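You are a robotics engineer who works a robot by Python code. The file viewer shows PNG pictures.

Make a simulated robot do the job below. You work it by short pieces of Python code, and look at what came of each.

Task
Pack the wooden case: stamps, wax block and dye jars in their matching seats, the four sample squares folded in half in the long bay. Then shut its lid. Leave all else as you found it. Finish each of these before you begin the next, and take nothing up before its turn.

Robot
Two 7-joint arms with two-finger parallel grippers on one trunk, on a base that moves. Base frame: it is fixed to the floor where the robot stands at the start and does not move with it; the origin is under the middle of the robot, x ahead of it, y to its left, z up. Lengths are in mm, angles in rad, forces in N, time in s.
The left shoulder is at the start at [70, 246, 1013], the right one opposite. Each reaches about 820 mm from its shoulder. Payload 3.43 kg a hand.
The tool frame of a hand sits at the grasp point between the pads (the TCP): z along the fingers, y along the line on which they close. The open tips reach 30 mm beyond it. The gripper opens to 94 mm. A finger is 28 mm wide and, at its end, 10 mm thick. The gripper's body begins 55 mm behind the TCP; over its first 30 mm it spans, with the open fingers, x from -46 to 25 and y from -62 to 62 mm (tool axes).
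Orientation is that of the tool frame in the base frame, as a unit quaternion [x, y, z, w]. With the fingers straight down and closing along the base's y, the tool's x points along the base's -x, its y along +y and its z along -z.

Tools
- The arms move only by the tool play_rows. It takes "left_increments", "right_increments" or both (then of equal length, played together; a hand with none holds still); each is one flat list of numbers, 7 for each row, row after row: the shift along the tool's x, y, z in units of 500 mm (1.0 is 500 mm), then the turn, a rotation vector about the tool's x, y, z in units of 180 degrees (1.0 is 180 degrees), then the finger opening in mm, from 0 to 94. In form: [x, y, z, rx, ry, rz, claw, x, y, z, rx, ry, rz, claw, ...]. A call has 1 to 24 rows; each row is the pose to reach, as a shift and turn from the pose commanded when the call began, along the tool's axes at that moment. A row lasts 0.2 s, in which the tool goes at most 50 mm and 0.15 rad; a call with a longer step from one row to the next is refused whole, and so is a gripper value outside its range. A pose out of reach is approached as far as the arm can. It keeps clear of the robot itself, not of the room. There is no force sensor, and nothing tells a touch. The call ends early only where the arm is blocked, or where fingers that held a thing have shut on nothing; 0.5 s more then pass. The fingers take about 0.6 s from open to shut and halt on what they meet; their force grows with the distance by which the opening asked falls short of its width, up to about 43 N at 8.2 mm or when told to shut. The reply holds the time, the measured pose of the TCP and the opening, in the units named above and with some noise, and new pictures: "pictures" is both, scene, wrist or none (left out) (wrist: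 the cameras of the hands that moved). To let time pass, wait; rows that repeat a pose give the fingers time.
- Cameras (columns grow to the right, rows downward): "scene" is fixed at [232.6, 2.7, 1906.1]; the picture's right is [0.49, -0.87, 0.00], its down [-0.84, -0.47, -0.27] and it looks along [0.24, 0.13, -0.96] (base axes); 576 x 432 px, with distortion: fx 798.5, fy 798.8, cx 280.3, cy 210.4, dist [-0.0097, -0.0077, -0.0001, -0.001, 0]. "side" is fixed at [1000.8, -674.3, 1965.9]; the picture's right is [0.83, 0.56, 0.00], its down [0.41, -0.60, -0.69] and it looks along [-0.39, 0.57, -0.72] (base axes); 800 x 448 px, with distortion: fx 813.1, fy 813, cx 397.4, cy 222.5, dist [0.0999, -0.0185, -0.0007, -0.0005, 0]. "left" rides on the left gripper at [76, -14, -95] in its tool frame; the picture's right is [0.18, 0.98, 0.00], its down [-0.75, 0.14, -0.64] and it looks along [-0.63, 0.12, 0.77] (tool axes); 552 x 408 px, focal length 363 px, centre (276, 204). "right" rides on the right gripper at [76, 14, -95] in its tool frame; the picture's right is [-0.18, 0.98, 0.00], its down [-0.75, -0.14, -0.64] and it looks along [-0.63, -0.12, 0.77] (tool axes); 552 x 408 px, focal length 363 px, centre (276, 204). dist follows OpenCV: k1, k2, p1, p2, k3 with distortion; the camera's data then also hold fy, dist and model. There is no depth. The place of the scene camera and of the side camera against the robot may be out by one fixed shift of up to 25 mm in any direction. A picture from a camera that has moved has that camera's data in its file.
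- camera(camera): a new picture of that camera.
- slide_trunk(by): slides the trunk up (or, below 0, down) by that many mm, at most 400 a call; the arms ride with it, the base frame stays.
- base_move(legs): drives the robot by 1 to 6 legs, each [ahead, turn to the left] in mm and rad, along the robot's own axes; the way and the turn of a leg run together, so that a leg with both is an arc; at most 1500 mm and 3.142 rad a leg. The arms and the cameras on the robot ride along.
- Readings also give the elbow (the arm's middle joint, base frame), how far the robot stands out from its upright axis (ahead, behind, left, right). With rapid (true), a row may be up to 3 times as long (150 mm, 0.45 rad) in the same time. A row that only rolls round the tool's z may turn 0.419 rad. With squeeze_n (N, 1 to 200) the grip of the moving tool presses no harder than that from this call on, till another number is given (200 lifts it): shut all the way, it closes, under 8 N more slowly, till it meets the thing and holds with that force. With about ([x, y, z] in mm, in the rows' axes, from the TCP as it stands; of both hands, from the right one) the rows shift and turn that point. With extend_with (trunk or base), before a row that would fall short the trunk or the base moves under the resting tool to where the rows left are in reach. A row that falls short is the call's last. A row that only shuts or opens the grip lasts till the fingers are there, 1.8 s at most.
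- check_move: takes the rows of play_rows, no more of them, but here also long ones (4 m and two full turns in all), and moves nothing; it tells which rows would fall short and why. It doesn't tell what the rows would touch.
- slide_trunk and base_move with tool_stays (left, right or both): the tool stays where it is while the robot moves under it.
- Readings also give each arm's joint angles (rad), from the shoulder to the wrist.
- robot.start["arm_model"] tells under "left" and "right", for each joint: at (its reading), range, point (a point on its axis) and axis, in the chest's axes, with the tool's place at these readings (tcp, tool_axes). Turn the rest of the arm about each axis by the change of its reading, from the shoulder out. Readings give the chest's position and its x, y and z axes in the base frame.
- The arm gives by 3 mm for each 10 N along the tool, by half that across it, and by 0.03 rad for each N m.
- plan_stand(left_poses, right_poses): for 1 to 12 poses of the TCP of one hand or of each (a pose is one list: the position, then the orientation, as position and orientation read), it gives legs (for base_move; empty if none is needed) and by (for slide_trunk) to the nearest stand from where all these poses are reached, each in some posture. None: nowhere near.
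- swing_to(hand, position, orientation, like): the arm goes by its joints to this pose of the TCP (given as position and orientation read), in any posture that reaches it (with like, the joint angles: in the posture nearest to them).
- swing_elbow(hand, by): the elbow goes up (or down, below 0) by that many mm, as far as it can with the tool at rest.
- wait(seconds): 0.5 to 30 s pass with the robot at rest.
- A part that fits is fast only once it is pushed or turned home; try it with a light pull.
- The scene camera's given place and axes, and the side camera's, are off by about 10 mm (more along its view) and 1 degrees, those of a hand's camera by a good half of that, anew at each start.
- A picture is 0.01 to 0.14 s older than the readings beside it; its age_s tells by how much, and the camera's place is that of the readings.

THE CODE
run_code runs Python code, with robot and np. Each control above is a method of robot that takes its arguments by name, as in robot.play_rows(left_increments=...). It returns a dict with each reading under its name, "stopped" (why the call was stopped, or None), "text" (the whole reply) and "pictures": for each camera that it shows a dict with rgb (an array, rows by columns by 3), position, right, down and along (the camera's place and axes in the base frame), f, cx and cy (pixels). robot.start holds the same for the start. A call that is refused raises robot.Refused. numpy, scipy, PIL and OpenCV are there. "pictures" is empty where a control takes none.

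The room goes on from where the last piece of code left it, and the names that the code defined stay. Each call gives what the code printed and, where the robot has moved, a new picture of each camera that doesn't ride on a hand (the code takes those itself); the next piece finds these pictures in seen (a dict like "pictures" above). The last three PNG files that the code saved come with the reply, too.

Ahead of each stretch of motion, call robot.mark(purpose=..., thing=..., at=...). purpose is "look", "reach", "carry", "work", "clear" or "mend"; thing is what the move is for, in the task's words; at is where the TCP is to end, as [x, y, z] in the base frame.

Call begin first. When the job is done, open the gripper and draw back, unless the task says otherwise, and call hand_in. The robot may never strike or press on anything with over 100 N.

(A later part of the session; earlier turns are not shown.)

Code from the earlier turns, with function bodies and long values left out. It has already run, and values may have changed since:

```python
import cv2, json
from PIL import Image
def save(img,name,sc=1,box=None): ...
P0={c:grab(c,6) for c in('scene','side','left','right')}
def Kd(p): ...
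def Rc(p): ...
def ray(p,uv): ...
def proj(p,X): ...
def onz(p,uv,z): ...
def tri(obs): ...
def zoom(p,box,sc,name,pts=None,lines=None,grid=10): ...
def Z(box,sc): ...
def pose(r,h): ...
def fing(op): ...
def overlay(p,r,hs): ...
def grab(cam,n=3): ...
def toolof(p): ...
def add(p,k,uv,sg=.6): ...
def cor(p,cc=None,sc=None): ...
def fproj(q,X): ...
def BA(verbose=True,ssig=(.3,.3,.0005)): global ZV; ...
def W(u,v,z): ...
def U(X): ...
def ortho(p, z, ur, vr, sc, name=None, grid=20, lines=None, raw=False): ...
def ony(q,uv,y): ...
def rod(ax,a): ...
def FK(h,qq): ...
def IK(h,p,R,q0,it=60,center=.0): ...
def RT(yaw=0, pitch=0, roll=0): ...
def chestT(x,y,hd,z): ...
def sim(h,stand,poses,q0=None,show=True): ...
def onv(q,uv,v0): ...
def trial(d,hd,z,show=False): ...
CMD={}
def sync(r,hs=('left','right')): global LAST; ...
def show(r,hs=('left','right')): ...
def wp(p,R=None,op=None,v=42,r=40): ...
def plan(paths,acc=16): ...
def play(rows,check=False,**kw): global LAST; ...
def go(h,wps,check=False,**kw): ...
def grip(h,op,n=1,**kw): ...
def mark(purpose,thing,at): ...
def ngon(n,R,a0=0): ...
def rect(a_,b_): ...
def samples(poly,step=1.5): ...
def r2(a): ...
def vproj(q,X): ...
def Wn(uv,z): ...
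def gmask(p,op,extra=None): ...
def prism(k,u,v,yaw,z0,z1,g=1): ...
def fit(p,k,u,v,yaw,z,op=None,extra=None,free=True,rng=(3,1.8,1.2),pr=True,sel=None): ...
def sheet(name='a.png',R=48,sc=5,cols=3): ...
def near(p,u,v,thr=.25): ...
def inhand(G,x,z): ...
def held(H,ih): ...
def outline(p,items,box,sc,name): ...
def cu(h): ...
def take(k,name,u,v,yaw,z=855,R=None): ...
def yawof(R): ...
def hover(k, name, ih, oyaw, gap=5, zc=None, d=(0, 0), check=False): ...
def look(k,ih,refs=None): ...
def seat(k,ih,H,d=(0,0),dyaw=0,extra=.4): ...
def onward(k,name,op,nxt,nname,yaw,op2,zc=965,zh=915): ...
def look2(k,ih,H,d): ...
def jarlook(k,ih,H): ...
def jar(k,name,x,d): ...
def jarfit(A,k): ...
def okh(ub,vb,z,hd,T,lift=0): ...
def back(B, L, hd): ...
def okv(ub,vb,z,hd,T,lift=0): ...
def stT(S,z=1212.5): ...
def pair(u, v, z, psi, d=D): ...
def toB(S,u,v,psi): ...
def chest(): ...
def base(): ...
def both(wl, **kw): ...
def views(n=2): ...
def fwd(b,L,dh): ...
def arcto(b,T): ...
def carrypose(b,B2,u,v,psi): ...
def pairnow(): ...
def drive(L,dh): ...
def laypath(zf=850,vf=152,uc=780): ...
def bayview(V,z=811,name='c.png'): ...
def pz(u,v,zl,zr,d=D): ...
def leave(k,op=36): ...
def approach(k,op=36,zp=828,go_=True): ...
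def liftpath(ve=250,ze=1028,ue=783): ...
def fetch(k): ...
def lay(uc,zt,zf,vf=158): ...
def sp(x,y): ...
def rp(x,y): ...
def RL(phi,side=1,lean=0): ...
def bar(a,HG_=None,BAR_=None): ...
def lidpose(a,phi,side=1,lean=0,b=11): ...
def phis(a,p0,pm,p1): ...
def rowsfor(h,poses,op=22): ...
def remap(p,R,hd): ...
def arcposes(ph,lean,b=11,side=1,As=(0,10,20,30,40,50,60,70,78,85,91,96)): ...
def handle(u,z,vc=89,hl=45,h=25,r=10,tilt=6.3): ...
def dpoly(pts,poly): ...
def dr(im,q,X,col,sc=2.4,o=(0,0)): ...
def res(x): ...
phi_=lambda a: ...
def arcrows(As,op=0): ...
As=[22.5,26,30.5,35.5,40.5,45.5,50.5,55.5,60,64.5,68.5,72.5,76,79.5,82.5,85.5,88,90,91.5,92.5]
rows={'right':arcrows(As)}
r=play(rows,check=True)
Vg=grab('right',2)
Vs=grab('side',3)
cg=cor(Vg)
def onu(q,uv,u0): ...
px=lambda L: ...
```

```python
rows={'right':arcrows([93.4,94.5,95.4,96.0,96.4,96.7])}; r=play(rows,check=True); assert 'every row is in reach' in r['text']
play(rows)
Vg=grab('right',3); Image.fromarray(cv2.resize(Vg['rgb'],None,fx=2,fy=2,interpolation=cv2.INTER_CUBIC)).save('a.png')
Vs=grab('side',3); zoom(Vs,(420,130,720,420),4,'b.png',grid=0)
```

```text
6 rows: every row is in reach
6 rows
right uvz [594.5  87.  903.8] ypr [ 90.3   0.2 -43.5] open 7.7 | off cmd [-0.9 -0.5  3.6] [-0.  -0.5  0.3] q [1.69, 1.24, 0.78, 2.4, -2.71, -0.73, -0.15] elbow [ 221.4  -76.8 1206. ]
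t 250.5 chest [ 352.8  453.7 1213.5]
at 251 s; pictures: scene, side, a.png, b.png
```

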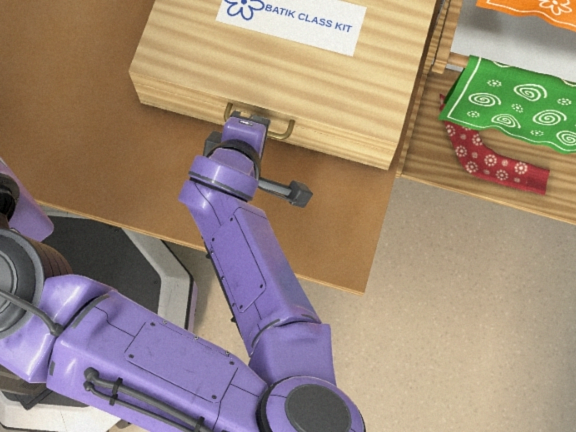

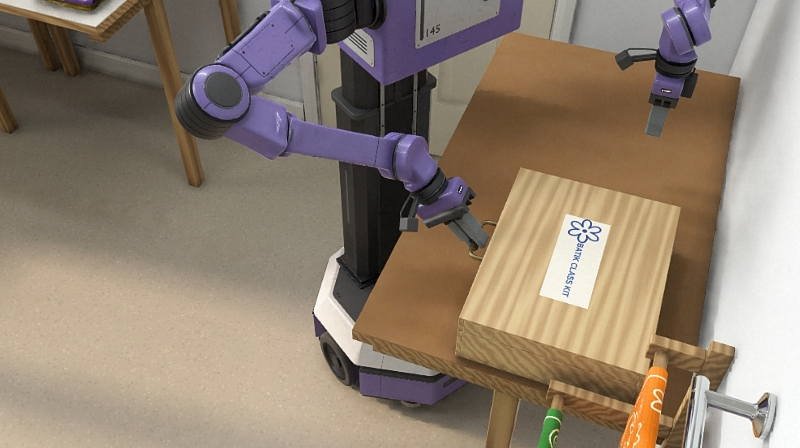

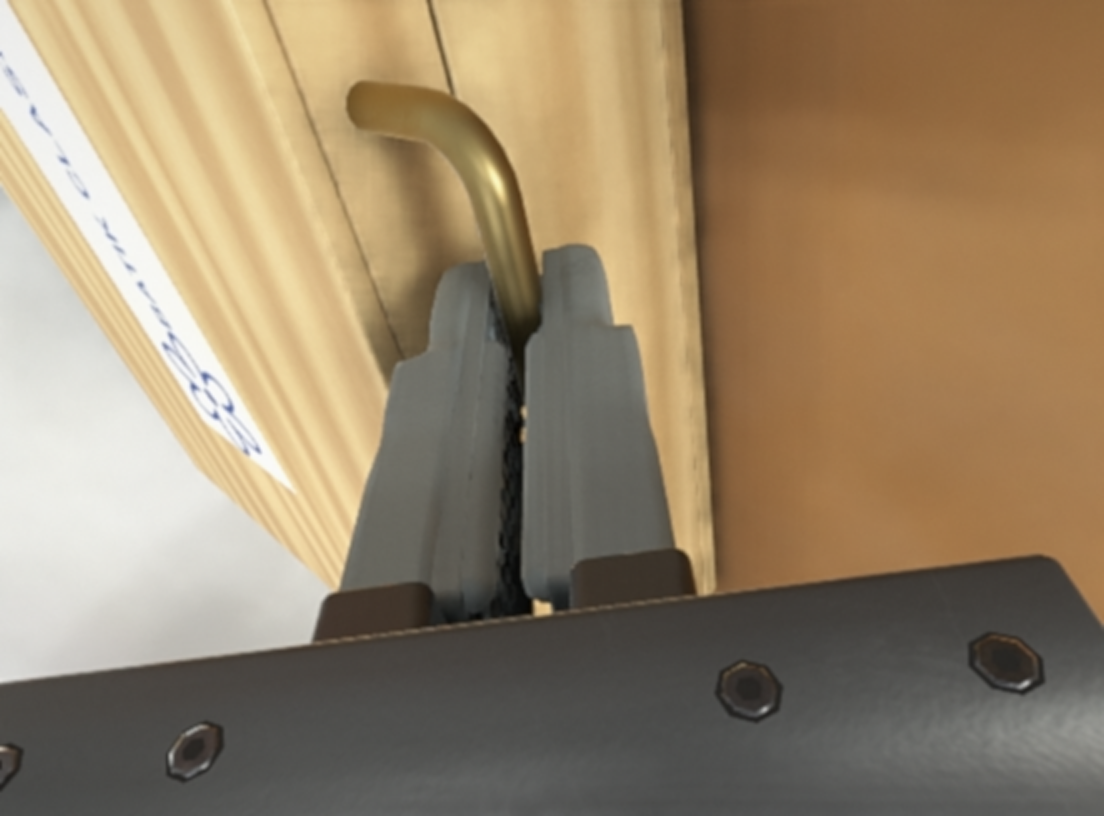

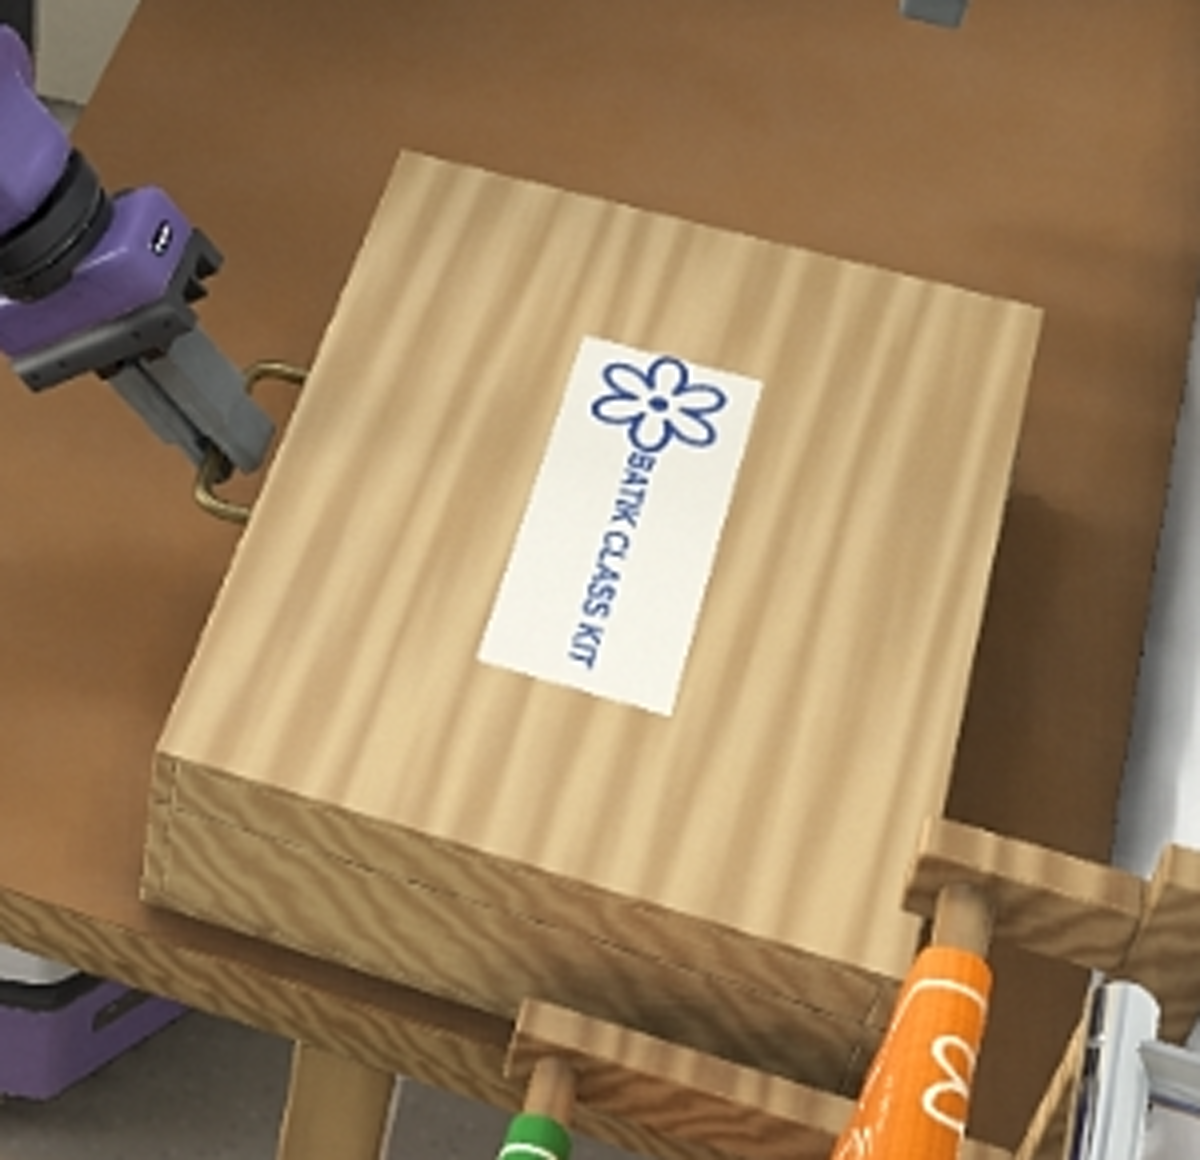

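```python
pc,Rc_=CMD['right']; e=U(pc-Rc_[:,2]*21+np.array([0,0,2.5]))
wl=[wp(W(e[0],e[1]-6,e[2]),RL(39.5),20,12,6),wp(W(568,40,952),RL(23),20,28,25),wp(W(555,-20,1000),RL(0),70,32,0)]
r=go('right',wl,check=True); assert 'every row is in reach' in r['text']
mark('clear','lid of the wooden case',W(555,-20,1000))
grip('right',20)
go('right',wl)
Vs=grab('side',3); zoom(Vs,(380,20,800,448),2.8,'b.png',grid=0)
Image.fromarray(np.vstack([P0['side']['rgb'],Vs['rgb']])).save('a.png')
Vc=grab('scene',2); Image.fromarray(np.hstack([P0['scene']['rgb'],Vc['rgb']])).save('c.png')
```

```text
11 rows: every row is in reach
1 rows
right uvz [595.3  86.8 899.9] ypr [ 89.8  -0.1 -43. ] open 19.7 | off cmd [-0.1 -0.7 -0.3] [ 0.1  0.  -0.2] q [1.68, 1.23, 0.78, 2.4, -2.71, -0.74, -0.13] elbow [ 224.6  -76.5 1205. ]
t 251.3 chest [ 353.6  453.3 1213.2]
11 rows
right uvz [555.3 -20.6 999.6] ypr [90.  -0.1 -0.1] open 69.8 | off cmd [ 0.3 -0.6 -0.4] [ 0.1 -0.1 -0. ] q [2.26, 1.13, 0.73, 2.1, -0.99, -1.5, -0.89] elbow [ 237.5  -69.2 1287. ]
t 254.0 chest [ 354.2  453.1 1214.1]
at 254 s; pictures: scene, side, b.png, a.png, c.png
```

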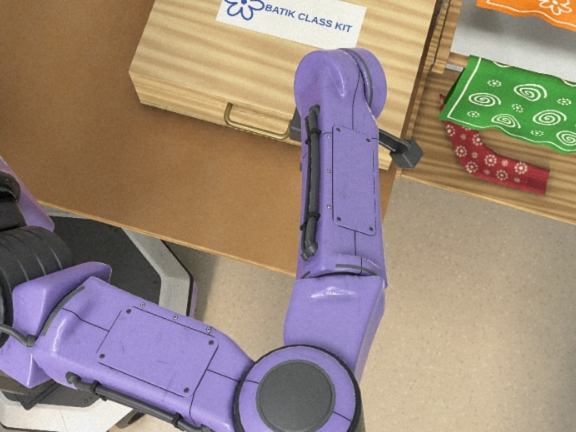

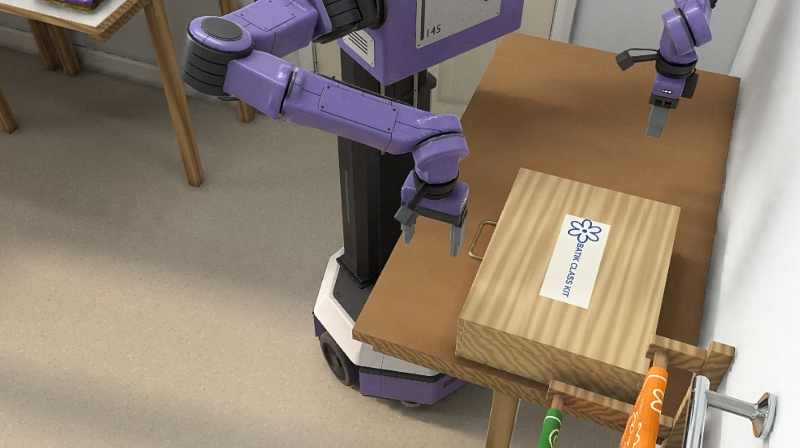

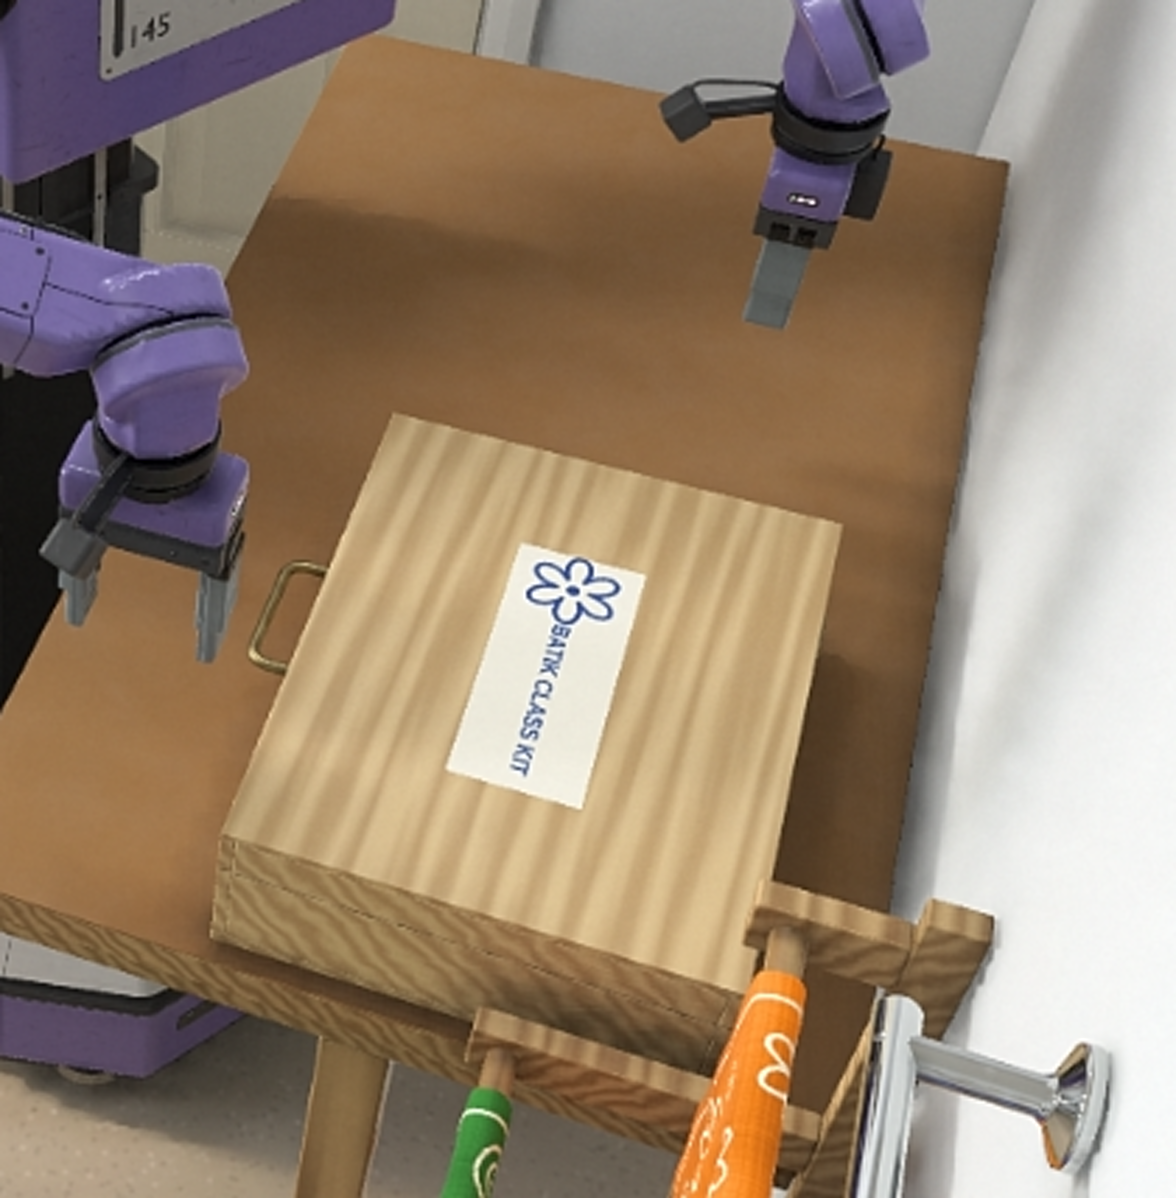

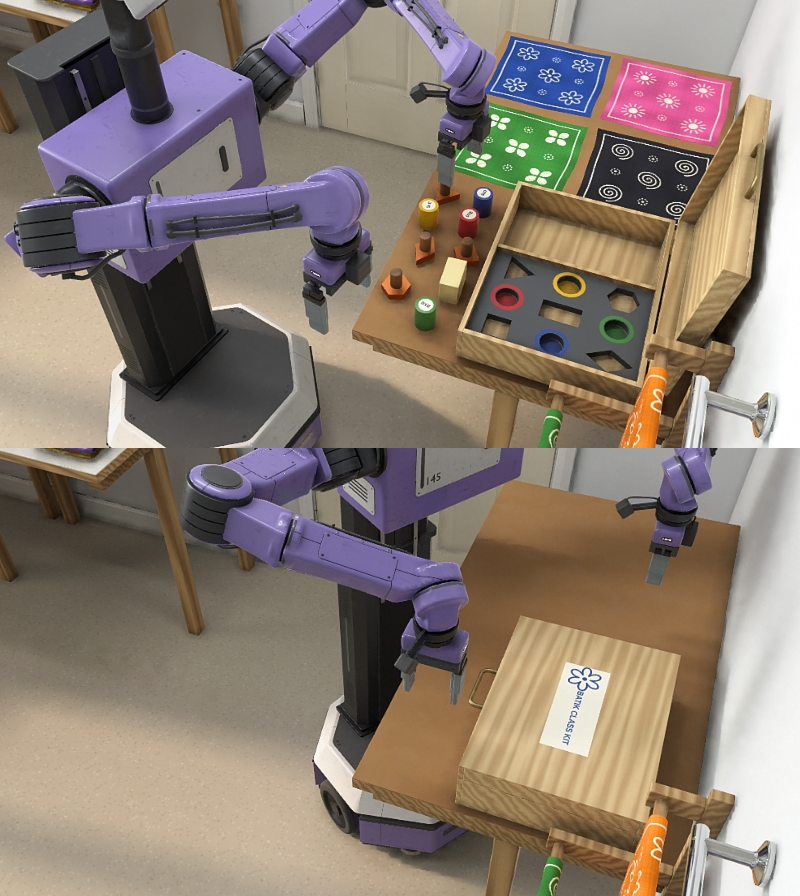

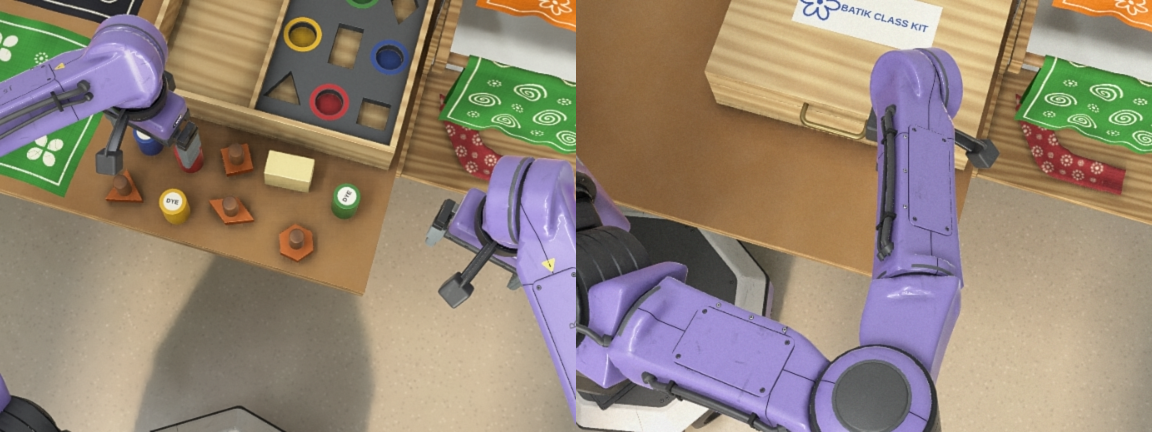

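Request:
hand_in()

```text
Handed in.
```

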